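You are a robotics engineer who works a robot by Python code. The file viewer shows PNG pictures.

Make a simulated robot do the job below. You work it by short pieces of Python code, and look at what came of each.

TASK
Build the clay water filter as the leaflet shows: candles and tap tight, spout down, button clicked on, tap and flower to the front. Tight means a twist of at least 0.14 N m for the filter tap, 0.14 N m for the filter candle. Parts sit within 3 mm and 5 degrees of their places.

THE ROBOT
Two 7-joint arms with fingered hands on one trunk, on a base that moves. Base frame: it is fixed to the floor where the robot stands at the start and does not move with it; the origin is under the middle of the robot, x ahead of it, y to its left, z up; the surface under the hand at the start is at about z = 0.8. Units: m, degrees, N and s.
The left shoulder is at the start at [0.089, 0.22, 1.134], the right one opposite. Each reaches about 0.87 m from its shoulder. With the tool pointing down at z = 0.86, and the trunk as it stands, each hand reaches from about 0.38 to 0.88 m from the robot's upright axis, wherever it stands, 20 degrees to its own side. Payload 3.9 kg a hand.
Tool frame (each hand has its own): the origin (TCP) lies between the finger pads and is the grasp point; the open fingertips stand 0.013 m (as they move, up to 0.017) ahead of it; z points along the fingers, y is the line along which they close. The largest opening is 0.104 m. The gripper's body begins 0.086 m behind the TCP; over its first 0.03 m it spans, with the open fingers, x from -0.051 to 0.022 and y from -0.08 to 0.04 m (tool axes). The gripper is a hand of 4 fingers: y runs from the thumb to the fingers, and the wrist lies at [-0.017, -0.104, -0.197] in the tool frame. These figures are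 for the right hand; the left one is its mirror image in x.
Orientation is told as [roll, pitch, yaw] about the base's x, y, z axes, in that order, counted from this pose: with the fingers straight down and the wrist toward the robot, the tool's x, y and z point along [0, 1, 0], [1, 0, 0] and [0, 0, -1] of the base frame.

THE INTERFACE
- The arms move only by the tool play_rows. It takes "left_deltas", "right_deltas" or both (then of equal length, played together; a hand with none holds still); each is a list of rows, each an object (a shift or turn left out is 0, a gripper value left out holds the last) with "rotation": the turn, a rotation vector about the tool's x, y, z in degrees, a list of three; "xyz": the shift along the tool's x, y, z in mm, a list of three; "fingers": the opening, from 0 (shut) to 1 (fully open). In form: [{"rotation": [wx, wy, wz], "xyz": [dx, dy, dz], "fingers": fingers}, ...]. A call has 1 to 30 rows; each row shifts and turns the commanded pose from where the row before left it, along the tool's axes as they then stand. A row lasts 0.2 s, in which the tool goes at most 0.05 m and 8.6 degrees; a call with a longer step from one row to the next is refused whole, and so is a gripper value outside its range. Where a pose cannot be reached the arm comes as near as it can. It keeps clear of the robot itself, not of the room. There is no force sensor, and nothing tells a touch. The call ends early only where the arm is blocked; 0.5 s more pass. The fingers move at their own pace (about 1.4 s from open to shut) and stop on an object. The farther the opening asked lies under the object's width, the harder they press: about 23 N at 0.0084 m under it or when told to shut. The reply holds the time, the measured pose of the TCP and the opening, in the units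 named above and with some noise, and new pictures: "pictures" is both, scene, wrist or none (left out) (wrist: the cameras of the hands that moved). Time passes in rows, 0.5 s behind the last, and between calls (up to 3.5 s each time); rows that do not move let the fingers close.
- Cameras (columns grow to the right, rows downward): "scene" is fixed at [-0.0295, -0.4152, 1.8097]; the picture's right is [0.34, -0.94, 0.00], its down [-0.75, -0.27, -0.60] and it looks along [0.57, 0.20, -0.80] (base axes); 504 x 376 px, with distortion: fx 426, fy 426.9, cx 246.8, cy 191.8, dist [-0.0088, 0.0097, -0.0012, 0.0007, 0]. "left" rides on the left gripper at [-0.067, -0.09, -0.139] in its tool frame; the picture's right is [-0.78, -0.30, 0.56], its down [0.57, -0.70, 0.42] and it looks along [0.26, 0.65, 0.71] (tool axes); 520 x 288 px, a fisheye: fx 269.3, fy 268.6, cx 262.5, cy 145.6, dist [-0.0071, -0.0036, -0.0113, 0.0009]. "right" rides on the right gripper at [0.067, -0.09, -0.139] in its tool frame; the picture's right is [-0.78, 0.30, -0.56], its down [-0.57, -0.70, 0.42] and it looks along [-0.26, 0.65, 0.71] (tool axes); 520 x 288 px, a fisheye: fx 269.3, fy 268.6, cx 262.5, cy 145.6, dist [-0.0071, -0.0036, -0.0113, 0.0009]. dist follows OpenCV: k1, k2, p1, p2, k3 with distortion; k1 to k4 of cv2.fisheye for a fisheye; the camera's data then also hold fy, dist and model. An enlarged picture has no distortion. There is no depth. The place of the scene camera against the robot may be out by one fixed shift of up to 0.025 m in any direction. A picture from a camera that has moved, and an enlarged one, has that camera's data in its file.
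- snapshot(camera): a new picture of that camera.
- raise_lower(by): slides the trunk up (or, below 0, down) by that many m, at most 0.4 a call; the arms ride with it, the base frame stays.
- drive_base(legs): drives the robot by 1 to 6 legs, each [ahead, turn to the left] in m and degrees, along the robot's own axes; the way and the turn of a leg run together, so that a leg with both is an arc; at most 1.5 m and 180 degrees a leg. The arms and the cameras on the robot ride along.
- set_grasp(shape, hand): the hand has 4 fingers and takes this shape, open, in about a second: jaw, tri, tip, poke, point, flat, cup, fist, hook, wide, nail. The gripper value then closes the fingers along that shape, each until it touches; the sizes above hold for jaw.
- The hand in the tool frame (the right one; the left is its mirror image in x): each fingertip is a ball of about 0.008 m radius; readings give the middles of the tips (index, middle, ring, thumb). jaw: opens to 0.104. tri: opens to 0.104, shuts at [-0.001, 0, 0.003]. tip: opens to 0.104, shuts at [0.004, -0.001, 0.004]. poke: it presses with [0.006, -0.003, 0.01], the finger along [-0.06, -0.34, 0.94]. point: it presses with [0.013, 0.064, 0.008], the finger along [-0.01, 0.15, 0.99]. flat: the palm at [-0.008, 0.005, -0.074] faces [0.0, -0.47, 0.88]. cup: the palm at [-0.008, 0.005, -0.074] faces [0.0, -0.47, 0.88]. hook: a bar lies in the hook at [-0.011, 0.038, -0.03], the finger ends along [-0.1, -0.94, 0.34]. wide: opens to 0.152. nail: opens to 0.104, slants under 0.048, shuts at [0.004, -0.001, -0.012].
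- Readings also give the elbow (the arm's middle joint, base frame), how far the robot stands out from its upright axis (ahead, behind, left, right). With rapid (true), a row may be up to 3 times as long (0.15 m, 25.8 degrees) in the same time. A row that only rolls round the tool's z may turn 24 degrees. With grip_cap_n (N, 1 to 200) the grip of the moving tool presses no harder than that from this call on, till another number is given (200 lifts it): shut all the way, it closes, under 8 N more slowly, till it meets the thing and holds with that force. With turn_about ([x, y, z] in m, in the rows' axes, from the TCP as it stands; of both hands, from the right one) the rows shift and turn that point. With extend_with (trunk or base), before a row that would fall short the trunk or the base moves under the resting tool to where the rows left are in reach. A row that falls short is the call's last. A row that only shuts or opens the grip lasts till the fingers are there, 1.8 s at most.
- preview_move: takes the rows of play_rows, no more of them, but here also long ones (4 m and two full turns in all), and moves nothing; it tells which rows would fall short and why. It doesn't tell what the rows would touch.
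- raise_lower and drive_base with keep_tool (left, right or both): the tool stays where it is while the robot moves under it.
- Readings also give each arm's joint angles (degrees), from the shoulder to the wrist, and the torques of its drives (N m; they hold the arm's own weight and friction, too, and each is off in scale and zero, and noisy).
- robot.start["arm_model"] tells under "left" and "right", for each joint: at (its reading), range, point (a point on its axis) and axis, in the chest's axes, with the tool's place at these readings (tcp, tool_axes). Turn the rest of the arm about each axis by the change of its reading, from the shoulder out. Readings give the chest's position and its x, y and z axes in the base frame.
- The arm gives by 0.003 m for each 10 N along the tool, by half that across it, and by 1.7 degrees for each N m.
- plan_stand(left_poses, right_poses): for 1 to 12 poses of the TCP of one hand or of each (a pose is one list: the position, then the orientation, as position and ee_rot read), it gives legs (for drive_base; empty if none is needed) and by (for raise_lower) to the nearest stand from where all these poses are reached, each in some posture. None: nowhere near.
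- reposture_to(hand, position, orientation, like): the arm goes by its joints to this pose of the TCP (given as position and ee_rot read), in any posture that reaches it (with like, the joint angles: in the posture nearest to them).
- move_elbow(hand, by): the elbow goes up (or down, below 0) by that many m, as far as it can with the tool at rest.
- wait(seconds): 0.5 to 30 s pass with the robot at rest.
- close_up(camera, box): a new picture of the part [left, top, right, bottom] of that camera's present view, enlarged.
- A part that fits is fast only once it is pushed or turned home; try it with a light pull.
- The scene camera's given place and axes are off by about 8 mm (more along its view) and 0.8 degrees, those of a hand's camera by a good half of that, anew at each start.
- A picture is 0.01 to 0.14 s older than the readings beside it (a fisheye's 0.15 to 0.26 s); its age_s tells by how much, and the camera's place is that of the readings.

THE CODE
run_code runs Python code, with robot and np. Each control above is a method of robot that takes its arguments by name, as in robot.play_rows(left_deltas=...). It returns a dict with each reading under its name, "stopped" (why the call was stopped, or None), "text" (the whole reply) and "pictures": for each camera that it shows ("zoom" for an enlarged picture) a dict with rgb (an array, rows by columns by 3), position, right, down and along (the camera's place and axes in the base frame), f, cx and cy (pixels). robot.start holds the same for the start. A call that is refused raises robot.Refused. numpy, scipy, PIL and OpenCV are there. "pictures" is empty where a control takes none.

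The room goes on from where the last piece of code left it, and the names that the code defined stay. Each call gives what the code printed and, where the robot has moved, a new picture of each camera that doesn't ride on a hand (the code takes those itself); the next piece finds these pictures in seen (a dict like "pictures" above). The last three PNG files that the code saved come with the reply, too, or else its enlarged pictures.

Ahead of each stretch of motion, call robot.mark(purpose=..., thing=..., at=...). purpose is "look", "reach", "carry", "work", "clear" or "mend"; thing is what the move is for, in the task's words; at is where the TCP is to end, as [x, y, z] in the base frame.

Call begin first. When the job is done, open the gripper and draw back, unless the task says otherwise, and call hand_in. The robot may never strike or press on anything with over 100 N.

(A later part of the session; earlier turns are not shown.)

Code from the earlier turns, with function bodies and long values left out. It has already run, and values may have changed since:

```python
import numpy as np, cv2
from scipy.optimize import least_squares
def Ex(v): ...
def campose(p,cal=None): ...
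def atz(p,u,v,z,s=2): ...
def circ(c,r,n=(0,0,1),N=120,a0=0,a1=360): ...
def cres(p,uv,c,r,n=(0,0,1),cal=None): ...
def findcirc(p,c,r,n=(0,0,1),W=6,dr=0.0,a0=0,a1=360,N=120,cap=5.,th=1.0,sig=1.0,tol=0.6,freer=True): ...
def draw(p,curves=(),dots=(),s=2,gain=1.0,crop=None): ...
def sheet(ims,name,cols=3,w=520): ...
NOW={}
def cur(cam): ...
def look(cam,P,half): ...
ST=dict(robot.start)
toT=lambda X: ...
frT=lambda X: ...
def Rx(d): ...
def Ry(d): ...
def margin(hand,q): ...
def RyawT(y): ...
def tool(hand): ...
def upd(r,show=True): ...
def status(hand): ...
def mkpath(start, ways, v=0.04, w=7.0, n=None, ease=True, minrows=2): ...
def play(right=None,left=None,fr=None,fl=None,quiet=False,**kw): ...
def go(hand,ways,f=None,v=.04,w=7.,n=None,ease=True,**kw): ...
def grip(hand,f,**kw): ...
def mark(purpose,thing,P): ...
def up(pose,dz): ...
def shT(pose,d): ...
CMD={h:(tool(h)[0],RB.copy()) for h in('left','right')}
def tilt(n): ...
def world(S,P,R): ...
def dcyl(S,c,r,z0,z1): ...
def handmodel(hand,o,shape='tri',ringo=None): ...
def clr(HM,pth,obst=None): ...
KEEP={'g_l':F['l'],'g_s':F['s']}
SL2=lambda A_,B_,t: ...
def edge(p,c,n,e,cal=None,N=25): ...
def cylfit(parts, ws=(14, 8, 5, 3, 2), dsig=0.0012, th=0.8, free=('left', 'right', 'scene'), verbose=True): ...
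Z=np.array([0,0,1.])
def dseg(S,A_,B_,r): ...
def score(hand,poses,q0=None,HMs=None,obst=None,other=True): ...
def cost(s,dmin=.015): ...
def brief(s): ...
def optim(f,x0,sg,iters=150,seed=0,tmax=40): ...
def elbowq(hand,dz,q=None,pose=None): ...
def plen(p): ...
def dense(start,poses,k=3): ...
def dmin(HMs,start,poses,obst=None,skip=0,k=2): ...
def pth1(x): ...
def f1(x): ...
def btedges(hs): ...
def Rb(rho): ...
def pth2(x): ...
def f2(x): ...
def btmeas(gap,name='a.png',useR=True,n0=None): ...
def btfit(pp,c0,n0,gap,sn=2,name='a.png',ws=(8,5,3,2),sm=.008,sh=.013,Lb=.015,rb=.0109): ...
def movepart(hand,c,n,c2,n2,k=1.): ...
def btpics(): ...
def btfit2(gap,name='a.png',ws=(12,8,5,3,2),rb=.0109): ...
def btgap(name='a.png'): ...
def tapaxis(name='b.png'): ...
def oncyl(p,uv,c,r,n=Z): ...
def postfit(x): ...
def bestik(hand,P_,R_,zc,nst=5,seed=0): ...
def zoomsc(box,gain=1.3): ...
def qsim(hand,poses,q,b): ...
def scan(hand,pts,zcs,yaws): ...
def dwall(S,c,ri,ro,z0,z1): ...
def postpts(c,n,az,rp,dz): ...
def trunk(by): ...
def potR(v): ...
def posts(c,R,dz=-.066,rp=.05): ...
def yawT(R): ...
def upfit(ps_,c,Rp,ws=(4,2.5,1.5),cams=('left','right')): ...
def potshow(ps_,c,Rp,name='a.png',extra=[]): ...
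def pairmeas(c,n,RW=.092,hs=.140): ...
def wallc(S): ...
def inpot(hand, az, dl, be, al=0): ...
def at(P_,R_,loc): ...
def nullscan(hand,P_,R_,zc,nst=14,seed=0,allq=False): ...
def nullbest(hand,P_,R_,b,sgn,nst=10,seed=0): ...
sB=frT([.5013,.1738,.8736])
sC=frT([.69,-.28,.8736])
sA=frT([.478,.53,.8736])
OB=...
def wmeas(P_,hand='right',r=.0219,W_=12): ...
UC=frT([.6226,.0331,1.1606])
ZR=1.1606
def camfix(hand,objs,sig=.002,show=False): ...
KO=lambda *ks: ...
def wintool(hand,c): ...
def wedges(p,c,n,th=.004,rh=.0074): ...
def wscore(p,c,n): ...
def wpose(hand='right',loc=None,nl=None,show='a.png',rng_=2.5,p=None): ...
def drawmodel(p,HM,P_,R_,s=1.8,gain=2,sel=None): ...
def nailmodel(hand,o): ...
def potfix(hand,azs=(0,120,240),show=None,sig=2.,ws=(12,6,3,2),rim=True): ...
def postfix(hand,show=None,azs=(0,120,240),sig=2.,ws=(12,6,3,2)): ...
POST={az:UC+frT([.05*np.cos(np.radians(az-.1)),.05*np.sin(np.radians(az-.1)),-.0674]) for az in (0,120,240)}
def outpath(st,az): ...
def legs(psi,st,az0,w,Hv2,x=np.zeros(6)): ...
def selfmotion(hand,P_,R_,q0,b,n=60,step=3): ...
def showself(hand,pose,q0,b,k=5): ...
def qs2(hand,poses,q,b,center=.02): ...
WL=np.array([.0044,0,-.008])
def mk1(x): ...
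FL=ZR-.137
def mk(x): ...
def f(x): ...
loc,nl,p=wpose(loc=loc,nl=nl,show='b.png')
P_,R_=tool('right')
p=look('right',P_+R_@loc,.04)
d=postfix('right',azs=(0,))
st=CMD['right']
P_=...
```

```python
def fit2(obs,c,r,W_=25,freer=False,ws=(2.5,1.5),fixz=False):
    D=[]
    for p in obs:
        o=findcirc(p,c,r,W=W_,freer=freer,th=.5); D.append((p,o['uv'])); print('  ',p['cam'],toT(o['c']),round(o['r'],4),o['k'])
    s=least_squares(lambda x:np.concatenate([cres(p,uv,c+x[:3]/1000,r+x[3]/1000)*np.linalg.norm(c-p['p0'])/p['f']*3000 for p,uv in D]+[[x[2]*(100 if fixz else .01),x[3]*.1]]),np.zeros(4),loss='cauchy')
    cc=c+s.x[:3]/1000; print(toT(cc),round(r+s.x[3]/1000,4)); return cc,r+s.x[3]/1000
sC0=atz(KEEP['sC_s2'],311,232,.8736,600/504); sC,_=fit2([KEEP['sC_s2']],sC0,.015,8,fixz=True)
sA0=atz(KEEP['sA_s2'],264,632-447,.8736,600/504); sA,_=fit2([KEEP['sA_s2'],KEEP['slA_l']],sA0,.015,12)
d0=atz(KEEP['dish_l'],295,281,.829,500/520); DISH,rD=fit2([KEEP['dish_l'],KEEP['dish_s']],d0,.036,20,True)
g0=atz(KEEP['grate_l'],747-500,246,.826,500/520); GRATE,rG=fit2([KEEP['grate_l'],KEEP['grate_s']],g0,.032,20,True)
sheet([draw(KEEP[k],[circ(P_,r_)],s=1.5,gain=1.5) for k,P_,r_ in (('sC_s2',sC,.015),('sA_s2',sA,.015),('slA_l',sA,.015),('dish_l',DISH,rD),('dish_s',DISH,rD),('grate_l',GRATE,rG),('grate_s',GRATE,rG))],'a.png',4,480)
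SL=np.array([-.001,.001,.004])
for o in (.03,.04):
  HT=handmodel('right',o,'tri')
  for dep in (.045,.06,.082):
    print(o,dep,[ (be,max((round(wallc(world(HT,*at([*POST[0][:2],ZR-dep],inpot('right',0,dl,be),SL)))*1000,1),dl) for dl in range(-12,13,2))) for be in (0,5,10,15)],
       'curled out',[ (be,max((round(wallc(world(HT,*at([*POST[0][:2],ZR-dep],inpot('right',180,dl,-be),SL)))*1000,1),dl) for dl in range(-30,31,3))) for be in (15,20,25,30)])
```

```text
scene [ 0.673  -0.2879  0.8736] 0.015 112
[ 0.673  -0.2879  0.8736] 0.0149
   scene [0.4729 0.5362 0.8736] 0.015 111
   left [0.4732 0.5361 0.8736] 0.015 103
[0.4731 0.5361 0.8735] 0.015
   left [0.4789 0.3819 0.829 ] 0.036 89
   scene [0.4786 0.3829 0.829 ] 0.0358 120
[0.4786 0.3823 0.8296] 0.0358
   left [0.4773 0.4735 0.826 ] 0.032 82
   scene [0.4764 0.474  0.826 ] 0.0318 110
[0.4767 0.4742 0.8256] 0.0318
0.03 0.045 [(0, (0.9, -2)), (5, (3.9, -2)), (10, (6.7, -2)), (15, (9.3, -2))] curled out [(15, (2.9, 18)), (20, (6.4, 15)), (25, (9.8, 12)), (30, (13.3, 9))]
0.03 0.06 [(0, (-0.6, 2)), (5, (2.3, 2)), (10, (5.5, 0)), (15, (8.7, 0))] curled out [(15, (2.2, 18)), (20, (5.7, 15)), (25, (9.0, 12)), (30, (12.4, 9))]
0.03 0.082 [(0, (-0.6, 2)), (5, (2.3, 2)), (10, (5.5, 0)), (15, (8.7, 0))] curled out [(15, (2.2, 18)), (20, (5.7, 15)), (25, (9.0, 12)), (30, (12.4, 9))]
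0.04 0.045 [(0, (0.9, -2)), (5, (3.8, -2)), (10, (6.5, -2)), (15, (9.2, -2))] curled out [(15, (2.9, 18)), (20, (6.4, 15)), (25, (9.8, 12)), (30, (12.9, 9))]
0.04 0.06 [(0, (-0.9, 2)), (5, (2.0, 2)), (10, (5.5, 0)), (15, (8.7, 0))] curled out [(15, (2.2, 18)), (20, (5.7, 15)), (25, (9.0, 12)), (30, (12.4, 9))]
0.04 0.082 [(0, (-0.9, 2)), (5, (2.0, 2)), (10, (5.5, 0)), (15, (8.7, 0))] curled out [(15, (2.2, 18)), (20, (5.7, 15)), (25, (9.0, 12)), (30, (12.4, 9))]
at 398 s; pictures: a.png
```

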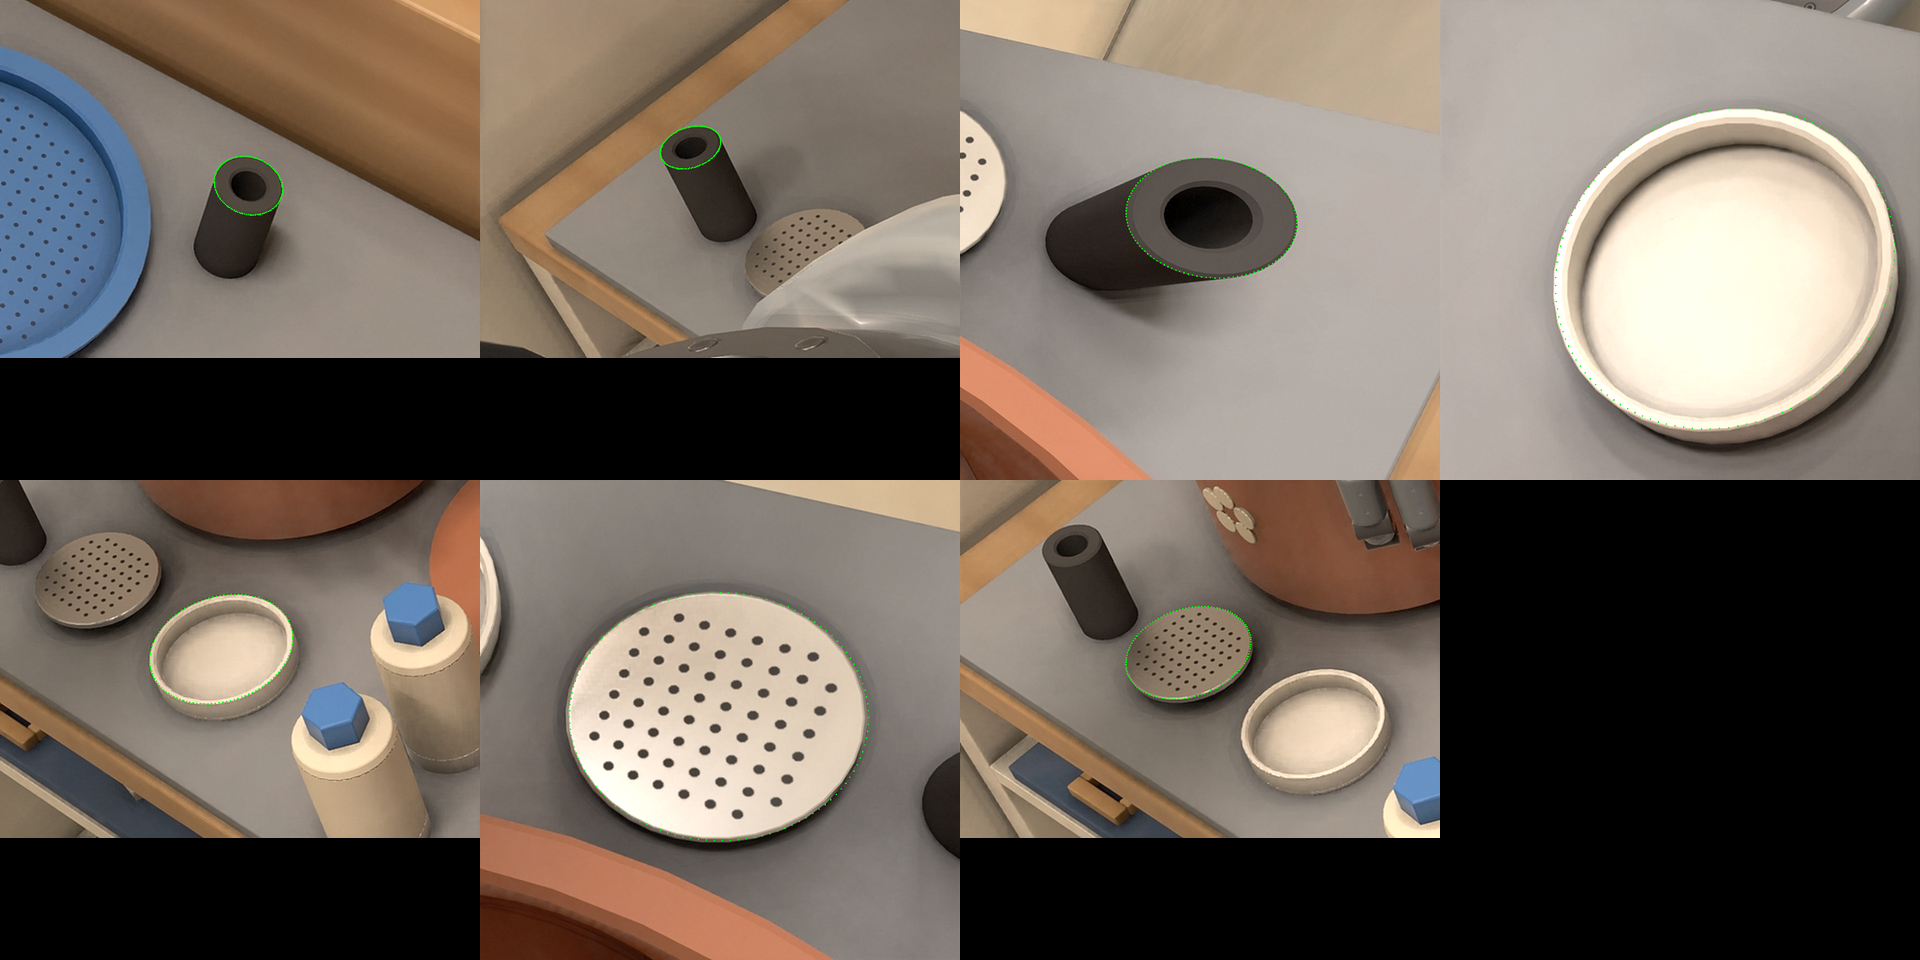

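```python
def plan(hand,start,ways,free,HM,obst,q0=None,need=.015,ends=(4,6),v=.04,w=7.,iters=120,tmax=25,mwant=18,extra=[],seed=0,show=True,q6want=25):
    # ways: poses; free: per way (mm sigma, deg sigma), None = fixed
    idx=[i for i,fr_ in enumerate(free) if fr_]; sg=np.concatenate([[free[i][0]/1000]*3+[free[i][1]]*3 for i in idx]) if idx else np.zeros(0)
    def mk(x):
        ws=list(ways)
        for j,i in enumerate(idx): z=x[6*j:6*j+6]*sg[6*j:6*j+6]; ws[i]=(ways[i][0]+z[:3],Ex(np.radians(z[3:]))@ways[i][1])
        return mkpath(start,ws,v=v,w=w)
    dist=lambda q:min(g(world(HM,*q)) for g in obst.values())
    d0,d1=min(dist(start),need),min(dist(ways[-1]),need)
    def f(x):
        p=mk(x); s=score(hand,p+extra,q0=q0); mm=np.array([margin(hand,q) for q in s['Q'][1:]])
        c=3000*max(s['e']-.0005,0)+1.*max(mwant-6-mm.min(),0)+.1*np.maximum(mwant-mm,0).sum()+s['tot']/100+500*max(.04-s['torso'],0)+.4*max(s['dq']-13,0)+500*max(.025-s['env'],0)+500*max(.05-s['oth'],0)+.5*max(q6want-s['q6'],0)
        dd=np.array([dist(q) for q in dense(start,p,2)]); n=len(dd); i=np.arange(n)
        nd=np.minimum(np.interp(i,[ends[0],ends[0]+6],[d0-.0005,need]),np.interp(n-1-i,[ends[1],ends[1]+6],[d1-.0005,need]))
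        return c+800*np.maximum(nd-dd,0).max()+12*plen([start]+p)+.25*len(p)+.04*np.abs(x).sum()
    x,c=optim(f,np.zeros(len(sg)),np.ones(len(sg)),iters=iters,tmax=tmax,seed=seed) if idx else (sg,f(sg))
    p=mk(x); s=score(hand,p+extra,q0=q0)
    if show:
        print(hand,'cost %.1f'%c,{k:np.round(s[k],3).tolist() for k in('e','m','q6','dq','tot','env','torso','oth')},'rows',len(p),np.round(s['q']).astype(int)); print('   clear',[round(dist(q)*1000) for q in p])
    return p,s
def sub(*ks): return {k:OB[k] for k in ks}
def but(*ks): return {k:v for k,v in OB.items() if k not in ks}
ER=frT([-.001,-.0035,.001]); st=CMD['right']; HN5=nailmodel('right',.05)
E1=(frT([.62,-.10,1.18]),RyawT(-40))
ways=[(st[0]+frT([-.004,0,.025]),st[1]),at(UC+frT([.03,.008,-.03]),inpot('right',0,20,10)@Rx(5),WL),at(UC+frT([.01,.005,.015]),RyawT(-54)@Rx(8),WL),E1]
pe,s=plan('right',st,ways,[None,(3,4),(6,5),None],HN5,sub('pots','posts'),need=.012,ends=(3,2),mwant=14)
qe=s['q']
SLT=np.array([-.001,.001,.004])
for psi in (-45,-30,-15):
    Gs=at(sC-[0,0,.009],RyawT(psi)@Ry(12),SLT); print(psi,brief(score('right',mkpath(E1,[up(Gs,.08),Gs]),q0=qe)),clr(handmodel('right',.05,'tri'),[Gs],but('sC')))
SLTl=SLT*[-1,1,1]
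for psi in (-30,-60,-80,-100):
    Gs=at(sB-[0,0,.009],RyawT(psi)@Ry(-12),SLTl); print(psi,brief(score('left',mkpath(CMD['left'],[up(Gs,.12),Gs]),other=False)),clr(handmodel('left',.05,'tri'),[up(Gs,.04),Gs],but('sB')))
print(toT((RyawT(-30)@Ry(-12))[:,2]),toT(inpot('left',240,0,12)[:,2]))
```

```text
right cost 10.9 {'e': 0.0, 'm': 7.505, 'q6': 89.555, 'dq': 10.011, 'tot': 207.219, 'env': 0.173, 'torso': 0.121, 'oth': 0.071} rows 12 [ 66  67 -84 115  46 -90 124]
   clear [1, 5, 6, 10, 13, 15, 14, 15, 13, 18, 21, 30]
-45 {'e': 0.0, 'm': 27.762, 'q6': 34.716, 'dq': 9.395, 'tot': 242.782, 'env': 0.053, 'torso': 0.168, 'oth': 0.237, 'd': 1, 'q': [33.0, 47.0, -84.0, 52.0, 13.0, -35.0, 138.0], 'n': 12} {'strainer': (27.5, 0)}
-30 {'e': 0.0, 'm': 28.229, 'q6': 21.773, 'dq': 9.716, 'tot': 279.076, 'env': 0.047, 'torso': 0.172, 'oth': 0.238, 'd': 1, 'q': [30.0, 48.0, -80.0, 50.0, 3.0, -22.0, 131.0], 'n': 12} {'riser': (26.2, 0), 'strainer': (28.4, 0)}
-15 {'e': 0.0, 'm': 28.696, 'q6': 7.344, 'dq': 10.367, 'tot': 326.113, 'env': 0.042, 'torso': 0.167, 'oth': 0.238, 'd': 1, 'q': [26.0, 46.0, -71.0, 43.0, -3.0, -7.0, 117.0], 'n': 12} {'riser': (20.0, 0)}
-30 {'e': 0.0, 'm': 28.796, 'q6': 5.696, 'dq': 9.174, 'tot': 330.222, 'env': 0.102, 'torso': 0.134, 'oth': 1.0, 'd': 1, 'q': [49.0, 30.0, -99.0, 66.0, 66.0, -6.0, 20.0], 'n': 13} {'cA': (15.5, 1), 'cB': (12.2, 1)}
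-60 {'e': 0.0, 'm': 30.021, 'q6': 35.463, 'dq': 11.931, 'tot': 278.401, 'env': 0.103, 'torso': 0.097, 'oth': 1.0, 'd': 1, 'q': [47.0, 15.0, -70.0, 37.0, 110.0, -45.0, -69.0], 'n': 13} {'cA': (15.5, 1), 'cB': (11.4, 1)}
-80 {'e': 0.028, 'm': 25.415, 'q6': 43.136, 'dq': 23.11, 'tot': 331.255, 'env': 0.103, 'torso': 0.079, 'oth': 1.0, 'd': 1, 'q': [46.0, 7.0, -52.0, 27.0, 92.0, -63.0, -85.0], 'n': 13} {'cA': (5.9, 1), 'cB': (21.9, 1)}
-100 {'e': 0.052, 'm': 12.723, 'q6': 47.146, 'dq': 27.426, 'tot': 372.286, 'env': 0.104, 'torso': 0.073, 'oth': 1.0, 'd': 1, 'q': [52.0, -0.0, -56.0, 15.0, 92.0, -73.0, -103.0], 'n': 13} {'pots': (23.8, 0), 'cA': (5.6, 1)}
[-0.104  -0.1801 -0.9781] [-0.104  -0.1801 -0.9781]
at 398 s; pictures: none, as the robot has not moved
```

```python
E1=(frT([.63,-.20,1.16]),RyawT(-38)@Ry(6))
ways=[(st[0]+frT([-.004,0,.025]),st[1]),at(UC+frT([.03,.008,-.03]),inpot('right',0,20,10)@Rx(5),WL),at(UC+frT([.01,.005,.015]),RyawT(-54)@Rx(8),WL),(frT([.62,-.08,1.185]),RyawT(-42)),E1]
pe,s=plan('right',st,ways,[None,(3,4),(6,5),(8,5),None],HN5,sub('pots','posts'),need=.014,ends=(3,2),mwant=14,iters=150)
print(np.round([toT(P_) for P_,R_ in pe],3))
k=[i for i,(P_,R_) in enumerate(pe) if P_[2]>1.14][0]; print(k)
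mark('clear','red washer',E1[0])
r=play(right=pe,settle=1)
r=robot.set_grasp(shape='tri',hand='right'); upd(r)
NOW.pop('scene',None)
pa=look('scene',UC-[0,0,.06],.1); pb=look('left',UC-[0,0,.06],.12); pc=look('right',UC-[0,0,.06],.14)
sheet([draw(p,[circ([*POST[0][:2],FL+.004],.022,Z,40)],s=1.5,gain=1.8) for p in (pa,pb,pc)],'a.png',3,640)
```

```text
right cost 13.8 {'e': 0.0, 'm': 7.501, 'q6': 70.321, 'dq': 12.704, 'tot': 275.746, 'env': 0.118, 'torso': 0.121, 'oth': 0.073} rows 15 [ 57  84 -84 119  37 -70 122]
   clear [1, 5, 7, 11, 14, 17, 25, 34, 29, 24, 22, 37, 64, 91, 105]
[[ 0.668  0.036  1.094]
 [ 0.663  0.037  1.106]
 [ 0.655  0.038  1.11 ]
 [ 0.647  0.04   1.112]
 [ 0.637  0.041  1.115]
 [ 0.627  0.039  1.126]
 [ 0.613  0.034  1.162]
 [ 0.61   0.026  1.173]
 [ 0.615 -0.003  1.177]
 [ 0.623 -0.043  1.18 ]
 [ 0.628 -0.08   1.181]
 [ 0.631 -0.116  1.177]
 [ 0.631 -0.155  1.171]
 [ 0.63  -0.185  1.164]
 [ 0.63  -0.2    1.16 ]]
6
right t 401.0 T [ 0.6284 -0.2029  1.1611] err(mm,T) [-1.6 -2.9  1.1] rot(T) [-0.17 -0.17  0.22] open 0.0499 
   q [59.3, 84.5, -87.5, 119.1, 37.2, -69.3, 122.7] tau [10.66, 7.68, 7.5, -0.21, -1.21, -0.36, 0.1] elbow [ 0.32 -0.42  1.5 ] chest 1.4786
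at 402 s; pictures: scene, a.png
```

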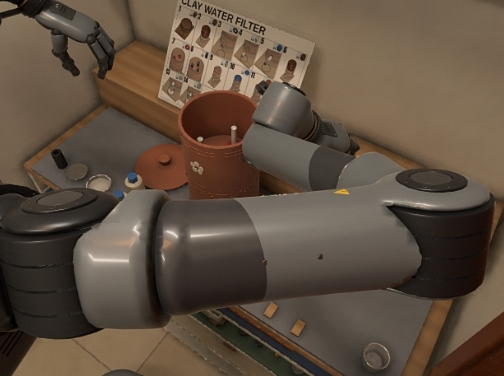

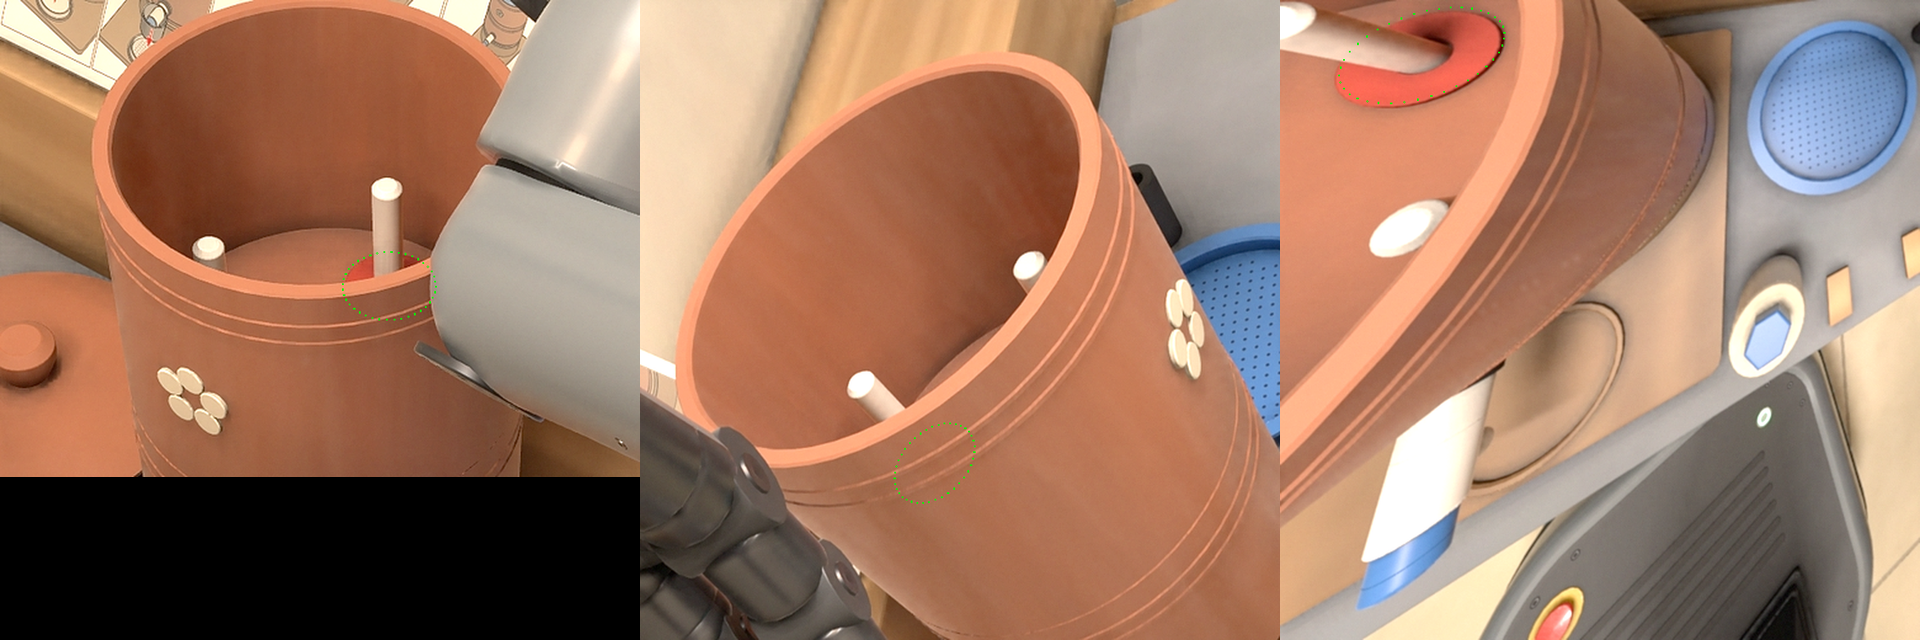

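```python
FL=1.0212
HT5={h:handmodel(h,.052,'tri') for h in ('left','right')}; HTo={h:handmodel(h,.104,'tri') for h in ('left','right')}
print(clr(HTo['right'],[up(CMD['right'],-z) for z in (0,.04,.08)]),clr(HTo['left'],[up(CMD['left'],-z) for z in (0,.04,.08)]))
GB=at(sB-[0,0,.009],RyawT(-58)@Ry(-12),SLTl); GC=at(sC-[0,0,.009],RyawT(-42)@Ry(12),SLT)
mark('reach','black sleeve',GB[0])
r=robot.set_grasp(shape='tri',hand='left'); upd(r)
r=trunk(-.075)
st=CMD['left']; pl_,sl=plan('left',st,[up(GB,.14),up(GB,.06),up(GB,.03)],[(10,5),None,None],HT5['left'],but('posts'),extra=[GB],iters=50)
st=CMD['right']; pr_,sr=plan('right',st,[shT(GC,[-.02,.02,.13]),up(GC,.06),up(GC,.03)],[(10,5),None,None],HT5['right'],but('posts'),extra=[GC],iters=50)
```

```text
{} {}
dz -0.07679999999999998
left t 404.2 T [0.4993 0.2704 1.1821] err(mm,T) [-0.7  0.4  2.1] rot(T) [-0.06 -0.03 -0.4 ] open 0.1033 
   q [75.9, 77.0, -77.2, 114.2, 108.6, -44.7, -24.0] tau [16.36, 6.13, 9.08, -0.8, -0.6, 0.68, 0.1] elbow [0.14 0.51 1.46] chest 1.4018
right t 404.2 T [ 0.6287 -0.2052  1.0885] err(mm,T) [-1.3 -5.2  3.5] rot(T) [-0.31 -0.29  0.12] open 0.1033 
   q [60.1, 84.8, -88.1, 119.3, 37.5, -69.3, 122.8] tau [10.54, 6.99, 7.1, -0.73, -1.28, -0.32, 0.17] elbow [ 0.32 -0.42  1.42] chest 1.4018
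left cost 7.9 {'e': 0.0, 'm': 30.724, 'q6': 36.726, 'dq': 7.257, 'tot': 163.028, 'env': 0.104, 'torso': 0.147, 'oth': 0.291} rows 10 [ 51  34 -79  69 107 -38 -46]
   clear [120, 103, 88, 75, 64, 54, 42, 33, 22, 17]
right cost 6.2 {'e': 0.0, 'm': 26.652, 'q6': 40.665, 'dq': 8.167, 'tot': 155.621, 'env': 0.052, 'torso': 0.203, 'oth': 0.329} rows 8 [ 38  62 -87  74  17 -41 136]
   clear [70, 71, 80, 73, 48, 33, 29, 19]
at 404 s; pictures: scene
```

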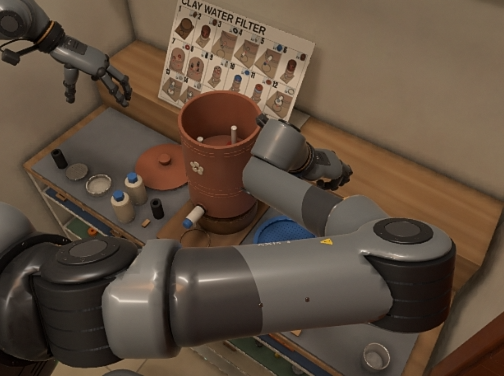

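```python
ERH={'right':frT([-.001,-.004,.0015]),'left':frT([-.0005,.0003,.001])}
def comp(hand,pose): return (pose[0]-ERH[hand],pose[1])
pl_=mkpath(CMD['left'],[up(GB,.14),comp('left',up(GB,.06)),comp('left',GB)],v=.035)
pr_=mkpath(CMD['right'],[shT(GC,[-.02,.02,.13]),comp('right',up(GC,.06)),comp('right',GC)],v=.03)
r=play(right=pr_,left=pl_,fr=.5,fl=.5,settle=3,grip_cap_n=10)
def slfit(hand,c,n=Z,sn=.01,sp=None,show=None,extra=[],ws=(16,10,6,3,2)):
    p=look(hand,c-n*.025,.05)
    E=[('a',.0149,0,70,290),('a',.0144,0,-60,60),('a',.0079,-.0006,-70,70),('s',.015,-.054,-.012,1),('s',.015,-.054,-.012,-1),('a',.015,-.0575,-70,70)]
    parts={'s':dict(c=c,n=n,sp=np.array([3,3,1.]) if sp is None else sp,sn=sn,E=[(p,E)]+extra)}
    out,cal,D=cylfit(parts,ws=ws,free=(),verbose=False,th=.4); cc,nn=out['s']; P_,R_=tool(hand)
    print(hand,'sleeve top',toT(cc),tilt(nn),'in tool',np.round(R_.T@(cc-P_)*1000,1),np.round(R_.T@nn,3))
    im=draw(p,[np.vstack([edge(p,cc,nn,e) for e in E])],[np.vstack([q for k,pp,e,q in D if pp is p])],s=1.5,gain=2.5)
    return cc,nn,im
cB_,nB,i1=slfit('left',sB); cC_,nC,i2=slfit('right',sC); sheet([i1,i2],'a.png',2,780)
for h,cc in (('left',cB_),('right',cC_)): print(h,'grip point in tool',wintool(h,cc-[0,0,.009]))
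```

```text
right t 407.3 T [ 0.6734 -0.2881  0.8681] err(mm,T) [ 0.1 -5.   0.8] rot(T) [-0.22  0.04 -0.09] open 0.0511 
   q [40.9, 62.6, -92.2, 75.0, 17.2, -40.1, 138.9] tau [12.49, 9.8, 5.49, -1.53, -0.6, -0.47, 0.1] elbow [ 0.33 -0.38  1.3 ] chest 1.4006
left t 407.3 T [0.5019 0.1744 0.8679] err(mm,T) [0.8 0.1 0.2] rot(T) [-0.01  0.11 -0.23] open 0.0512 
   q [52.8, 34.1, -81.5, 69.1, 109.7, -36.6, -47.0] tau [19.21, 5.63, 6.65, 2.79, -0.11, 0.31, 0.09] elbow [0.23 0.39 1.26] chest 1.4006
left sleeve top [0.5029 0.174  0.8728] [-0.  0.] in tool [-0.4  0.9 -4.9] [-0.21  -0.001 -0.978]
right sleeve top [ 0.6735 -0.2886  0.871 ] [ 0. -0.] in tool [ 0.3  0.5 -2.9] [ 0.205  0.002 -0.979]
left grip point in tool [1.5 0.9 3.9]
right grip point in tool [-1.5  0.4  5.9]
at 407 s; pictures: scene, a.png
```

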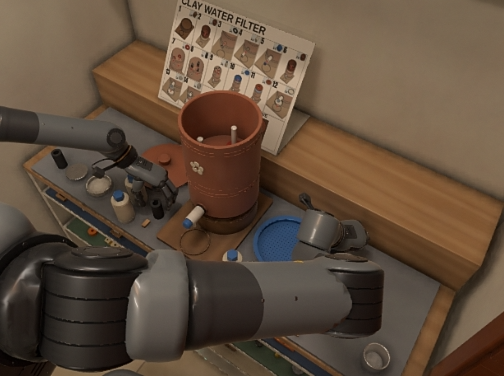

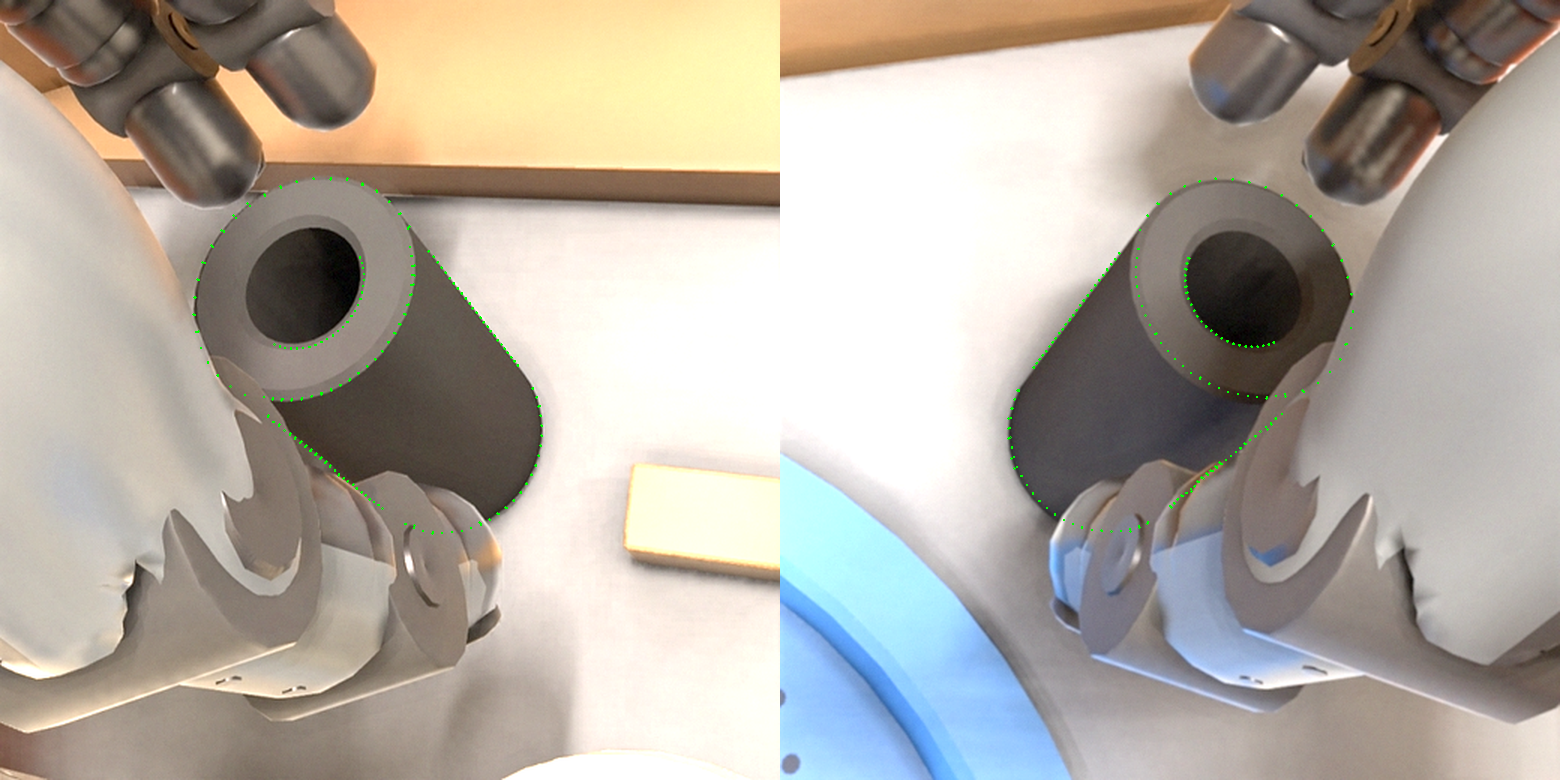

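```python
r=robot.play_rows(left_deltas=[{'fingers':0.}],right_deltas=[{'fingers':0.}]); upd(r)
for h in ('left','right'): status(h); print(ST[h+'_fingertips'])
cB_,nB,i1=slfit('left',cB_,sn=3,sp=1.5); cC_,nC,i2=slfit('right',cC_,sn=3,sp=1.5); sheet([i1,i2],'a.png',2,780)
```

```text
left t 409.4 T [0.502  0.1745 0.8679] err(mm,T) [0.8 0.2 0.2] rot(T) [ 0.    0.1  -0.22] open 0.0196 
   q [52.8, 34.1, -81.6, 69.1, 109.6, -36.6, -47.0] tau [19.43, 4.84, 6.65, 2.27, -0.05, 0.24, 0.07] elbow [0.23 0.39 1.26] chest 1.4006
[[-0.0078, 0.0178, 0.0044], [0.0108, 0.0167, 0.0048], [0.0297, -0.007, -0.0597], [-0.0002, -0.021, 0.0031]]
right t 409.4 T [ 0.6734 -0.288   0.8682] err(mm,T) [ 0.1 -4.9  1. ] rot(T) [-0.24  0.02 -0.08] open 0.0182 
   q [40.9, 62.6, -92.2, 75.0, 17.2, -40.1, 138.9] tau [11.84, 10.27, 5.29, -0.94, -0.55, -0.4, 0.04] elbow [ 0.33 -0.38  1.3 ] chest 1.4006
[[0.0083, 0.016, 0.0052], [-0.011, 0.0156, 0.0045], [-0.0303, -0.007, -0.0596], [0.0001, -0.0229, 0.0029]]
left sleeve top [0.5038 0.1739 0.8713] [1.21 0.24] in tool [ 0.6  1.4 -3.5] [-0.19   0.007 -0.982]
right sleeve top [ 0.6723 -0.2883  0.8714] [ 0.34 -0.76] in tool [-0.3 -0.6 -3.4] [ 0.199  0.016 -0.98 ]
at 409 s; pictures: scene, a.png
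```

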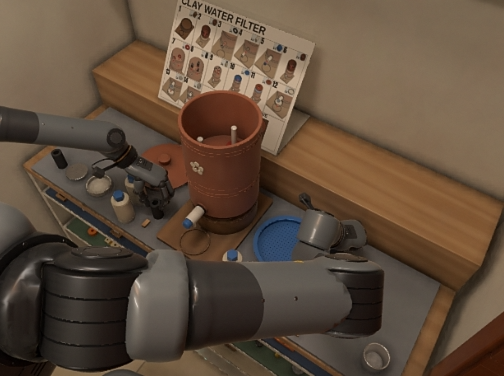

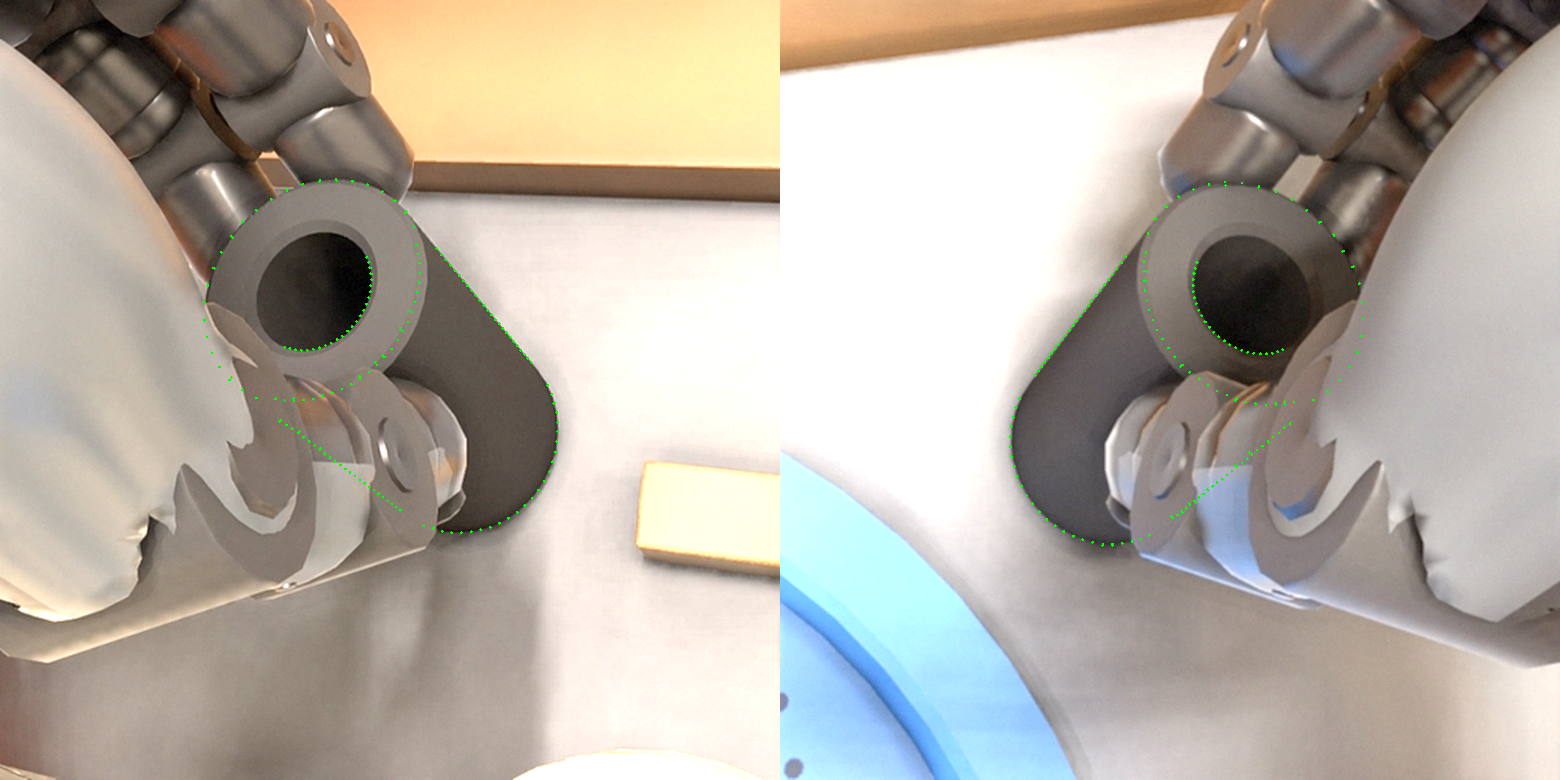

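```python
for k in ('sB','sC'): del OB[k]
def inhand(hand,cc,nn,ztool=None):
    P_,R_=tool(hand); loc=R_.T@(cc-P_)
    if ztool is not None:
        o=R_.T@(campose(cur(hand))[0]-P_); loc=o+(loc-o)*(ztool-o[2])/(loc[2]-o[2])
    return loc,R_.T@nn
IS={'left':inhand('left',cB_,Z,-.0052),'right':inhand('right',cC_,Z,-.0052)}; print(IS)
def withcyl(HM,loc,nl,r,s0,s1,N=6): return np.vstack([HM,np.c_[loc+np.outer(np.linspace(s0,s1,N),nl),[r]*N]])
def withdisc(HM,loc,nl,r,s,N=12,rr=.003): return np.vstack([HM,np.c_[circ(loc+nl*s,r-rr,nl,N),[rr]*N]])
HS={h:withdisc(withcyl(handmodel(h,.026,'tri'),*IS[h],.015,-.012,-.043),*IS[h],.015,-.055) for h in IS}
def upright(R_,nl): return Ex(np.cross(R_@nl,Z))@R_
RL=upright(inpot('left',240,0,12),IS['left'][1]); HL=at(POST[240]+[0,0,.058+.009],RL,IS['left'][0])
st=CMD['left']; s0=up(st,.012)
pl_,sl=plan('left',s0,[up(st,.10),(frT([.50,.13,1.15]),SL2(st[1],RL,.5)),(frT([.55,.05,1.24]),SL2(st[1],RL,.8)),up(HL,.06),up(HL,.03),HL],[(4,3),(12,6),(10,6),(5,4),None,None],HS['left'],but('posts'),extra=[up(HL,-.04),up(HL,-.075)],iters=120,ends=(4,8))
st=CMD['right']; s0r=up(st,.012); WR=(frT([.60,-.25,1.10]),RyawT(-15)@Ry(12))
pr_,sr=plan('right',s0r,[up(st,.09),WR],[(6,4),None],HS['right'],but('posts'),iters=20)
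```

```text
{'left': (array([-0.0003,  0.0003, -0.0052]), array([-0.2094, -0.001 , -0.9778])), 'right': (array([ 0.0005, -0.0019, -0.0052]), array([ 0.2046,  0.0025, -0.9788]))}
left cost 14.6 {'e': 0.0, 'm': 29.358, 'q6': 33.687, 'dq': 9.581, 'tot': 357.638, 'env': 0.137, 'torso': 0.147, 'oth': 0.204} rows 16 [ 80  26 -91  85  66 -34  47]
   clear [22, 35, 38, 38, 34, 28, 19, 18, 24, 15, 25, 24, 21, 18, 13, 11]
right cost 6.7 {'e': 0.0, 'm': 19.253, 'q6': 35.999, 'dq': 7.526, 'tot': 160.619, 'env': 0.059, 'torso': 0.211, 'oth': 0.331} rows 8 [ 50 104 -87 125  29 -36 108]
   clear [19, 33, 46, 71, 93, 126, 155, 165]
at 409 s; pictures: none, as the robot has not moved
```

```python
WR=(frT([.60,-.25,1.16]),RyawT(-18)@Ry(12))
pr_,sr=plan('right',s0r,[up(st,.09),WR],[(6,4),None],HS['right'],but('posts'),iters=10)
mark('carry','black sleeve',up(HL,-.075)[0])
r=play(left=[up(CMD['left'],.004),s0]+[comp('left',p) if i>=len(pl_)-6 else p for i,p in enumerate(pl_)],right=[up(CMD['right'],.004),s0r]+pr_,settle=3)
def slhand(hand,extra=[]):
    P_,R_=tool(hand); loc,nl=IS[hand]
    cc,nn,im=slfit(hand,P_+R_@loc,R_@nl,sn=3,sp=1.5,ws=(12,8,5,3,2),extra=extra)
    loc2,nl2=inhand(hand,cc,nn,loc[2]); return loc2,nl2,im
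l2,n2,i1=slhand('left'); l3,n3,i2=slhand('right'); sheet([i1,i2],'a.png',2,780)
d=postfix('left',show='b.png')
P_,R_=tool('left'); print('bottom - post',np.round(toT(P_+R_@(l2-.058*n2)-POST[240]-d)*1000,1),tilt(R_@n2))
```

```text
right cost 8.8 {'e': 0.0, 'm': 13.366, 'q6': 41.936, 'dq': 6.496, 'tot': 199.893, 'env': 0.058, 'torso': 0.21, 'oth': 0.331} rows 10 [ 55 110 -81 131  42 -42 102]
   clear [20, 31, 41, 59, 73, 100, 133, 169, 180, 177]
right t 413.9 T [ 0.6    -0.2523  1.1616] err(mm,T) [-0.  -2.3  1.6] rot(T) [-0.06  0.03 -0.12] open 0.0177 
   q [59.2, 110.8, -86.1, 130.9, 41.8, -41.7, 101.4] tau [7.67, 7.79, 7.84, -1.31, -0.93, -0.05, 0.08] elbow [ 0.22 -0.46  1.49] chest 1.4014
left t 413.9 T [ 0.5963 -0.0107  1.1538] err(mm,T) [-1.   0.3 -0.3] rot(T) [ 0.08 -0.01  0.03] open 0.0205 
   q [89.1, 31.3, -90.8, 91.5, 75.0, -36.2, 47.7] tau [19.56, 6.44, 9.63, -1.03, -0.93, 0.77, 0.04] elbow [0.31 0.34 1.43] chest 1.4014
left sleeve top [ 0.5979 -0.0101  1.1577] [1.66 0.76] in tool [ 0.4  1.1 -4.1] [-0.183  0.017 -0.983]
right sleeve top [ 0.5991 -0.2528  1.1643] [-0.23 -0.32] in tool [-0.1 -0.7 -2.8] [ 0.2   -0.002 -0.98 ]
pot seen shifted by (T mm) [ 0.9  1.1 -1.5] [(128, 0.08), (11, 0.34)]
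bottom - post [-3.  -1.7  9.2] [1.66 0.76]
at 414 s; pictures: scene, a.png, b.png
```

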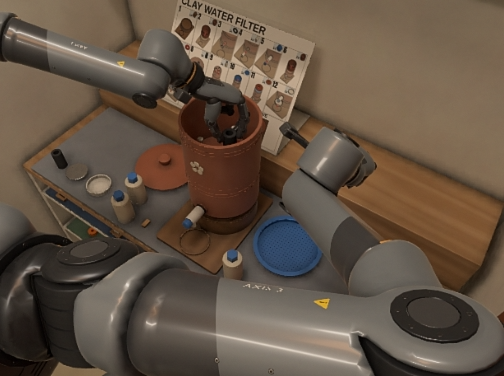

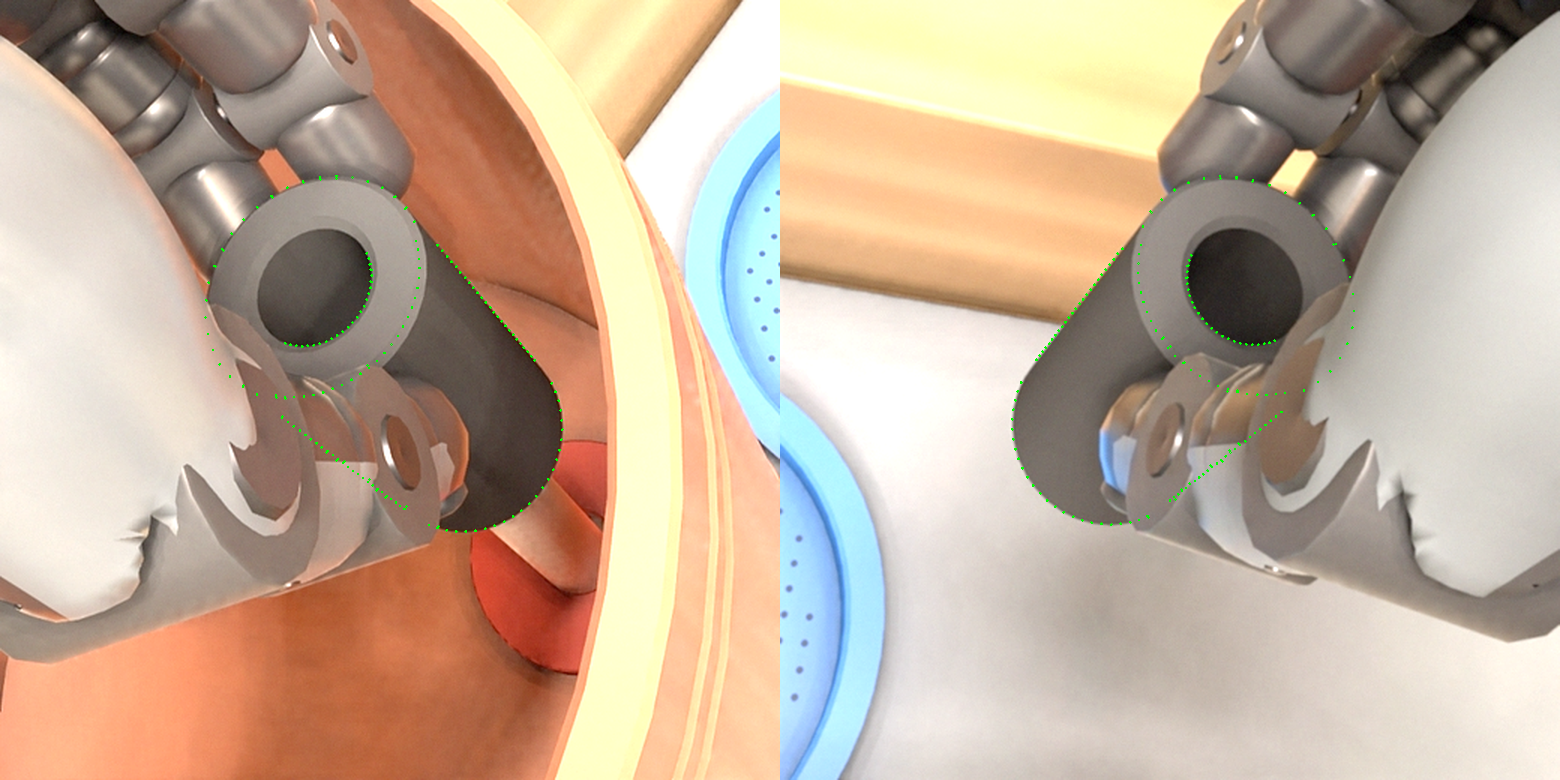

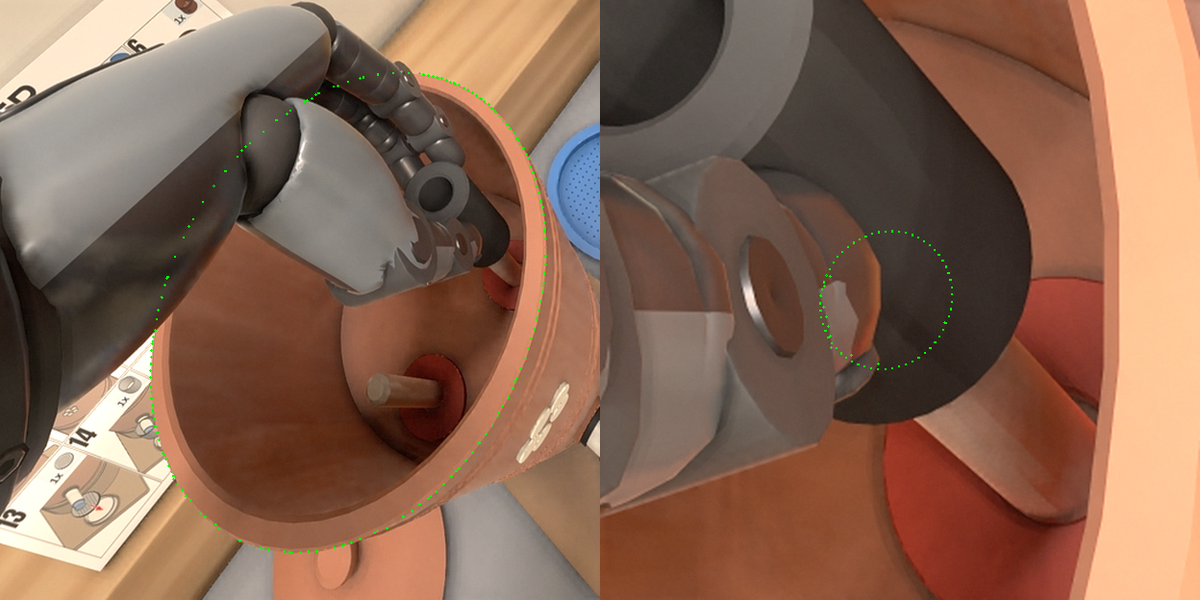

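```python
IS['left']=(l2,n2); IS['right']=(l3,n3)
def align(hand,loc,nl,d,axisP,s,z,k=1.):
    # pose that puts the part's point (loc+s*nl) at height z on the vertical through axisP
    P_,R_=tool(hand); c=P_+R_@(loc+s*nl)-d; return movepart(hand,c,R_@nl,np.array([axisP[0],axisP[1],z]),Z,k)
zp=POST[240][2]
A1=align('left',l2,n2,d,POST[240],-.058,zp+.004)
r=play(left=mkpath(CMD['left'],[A1],n=2)+mkpath(A1,[up(A1,-.024)],v=.007,ease=False),settle=2)
l2,n2,i1=slhand('left'); d=postfix('left',azs=(120,)); i1.save('a.png')
P_,R_=tool('left'); print('bottom - post',np.round(toT(P_+R_@(l2-.058*n2)-POST[240]-d)*1000,1),tilt(R_@n2))
```

```text
left t 415.6 T [ 0.5987 -0.0102  1.1259] err(mm,T) [-0.1 -0.2  1. ] rot(T) [-0.03 -0.17  0.03] open 0.0205 
   q [86.9, 29.9, -93.8, 90.5, 67.8, -33.1, 51.6] tau [19.64, 5.09, 8.77, -0.72, -0.81, 0.69, -0.02] elbow [0.31 0.34 1.42] chest 1.4013
left sleeve top [ 0.6004 -0.0097  1.1297] [-0.08  0.19] in tool [ 0.5  1.3 -3.9] [-0.181  0.017 -0.983]
pot seen shifted by (T mm) [ 2.1 -0.2 -0.6] [(132, 0.09)]
bottom - post [ -0.1   0.6 -19.6] [-0.08  0.19]
at 416 s; pictures: scene, a.png
```

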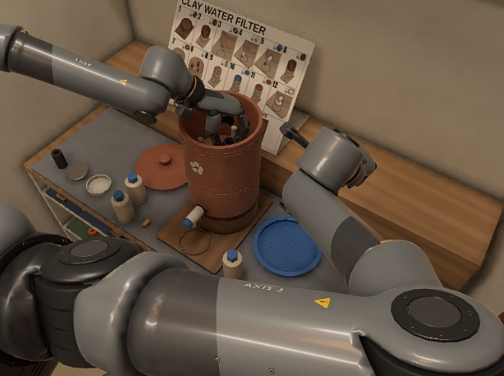

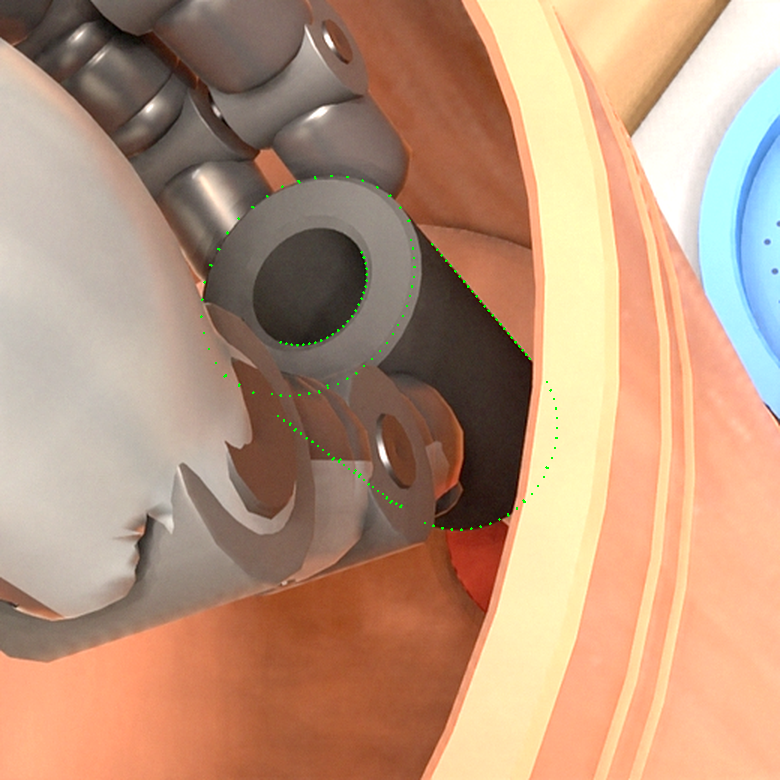

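```python
st=CMD['left']; pth=mkpath(st,[shT(st,[0,-.0003,-.0465])],v=.012)
OB['posts']=lambda S:min(dcyl(S,POST[a],.007,1.,POST[a][2]) for a in POST)
print(clr(handmodel('left',.04,'tri'),pth,sub('pots','posts')))
r=play(left=pth,settle=1)
mark('clear','black sleeve',CMD['left'][0]+[0,0,.1])
r=grip('left',.038/.104)
d=postfix('left',azs=(120,240))
p=look('left',POST[240]-[0,0,.01],.04); draw(p,[circ(POST[240]+d,.0047,Z,20),circ([*(POST[240]+d)[:2],FL+.062+d[2]],.015,Z,40)],s=1.5,gain=2).save('a.png')
```

```text
{'pots': (6.1, 5), 'posts': (10.7, 5)}
left t 417.2 T [ 0.5971 -0.0101  1.0801] err(mm,T) [-1.7  0.2  1.6] rot(T) [-0.11 -0.2   0.03] open 0.0205 
   q [82.1, 27.0, -95.2, 86.6, 62.6, -30.6, 52.6] tau [18.79, 5.03, 7.86, 0.13, -0.76, 0.37, 0.04] elbow [0.3  0.34 1.38] chest 1.4014
left t 418.6 T [ 0.5977 -0.01    1.0791] err(mm,T) [-1.1  0.3  0.7] rot(T) [-0.02 -0.21 -0.03] open 0.0382 
   q [82.0, 26.9, -95.3, 86.6, 62.5, -30.6, 52.6] tau [20.3, 4.93, 9.05, -0.05, -0.83, 0.66, 0.0] elbow [0.3  0.33 1.38] chest 1.4013
   tips [[-0.0087, 0.0276, 0.0039], [0.0108, 0.0271, 0.004], [0.0301, -0.0069, -0.0553], [0.0002, -0.0282, 0.0029]]
pot seen shifted by (T mm) [ 1.2 -0.  -1. ] [(92, 0.12), (18, 0.09)]
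at 419 s; pictures: scene, a.png
```

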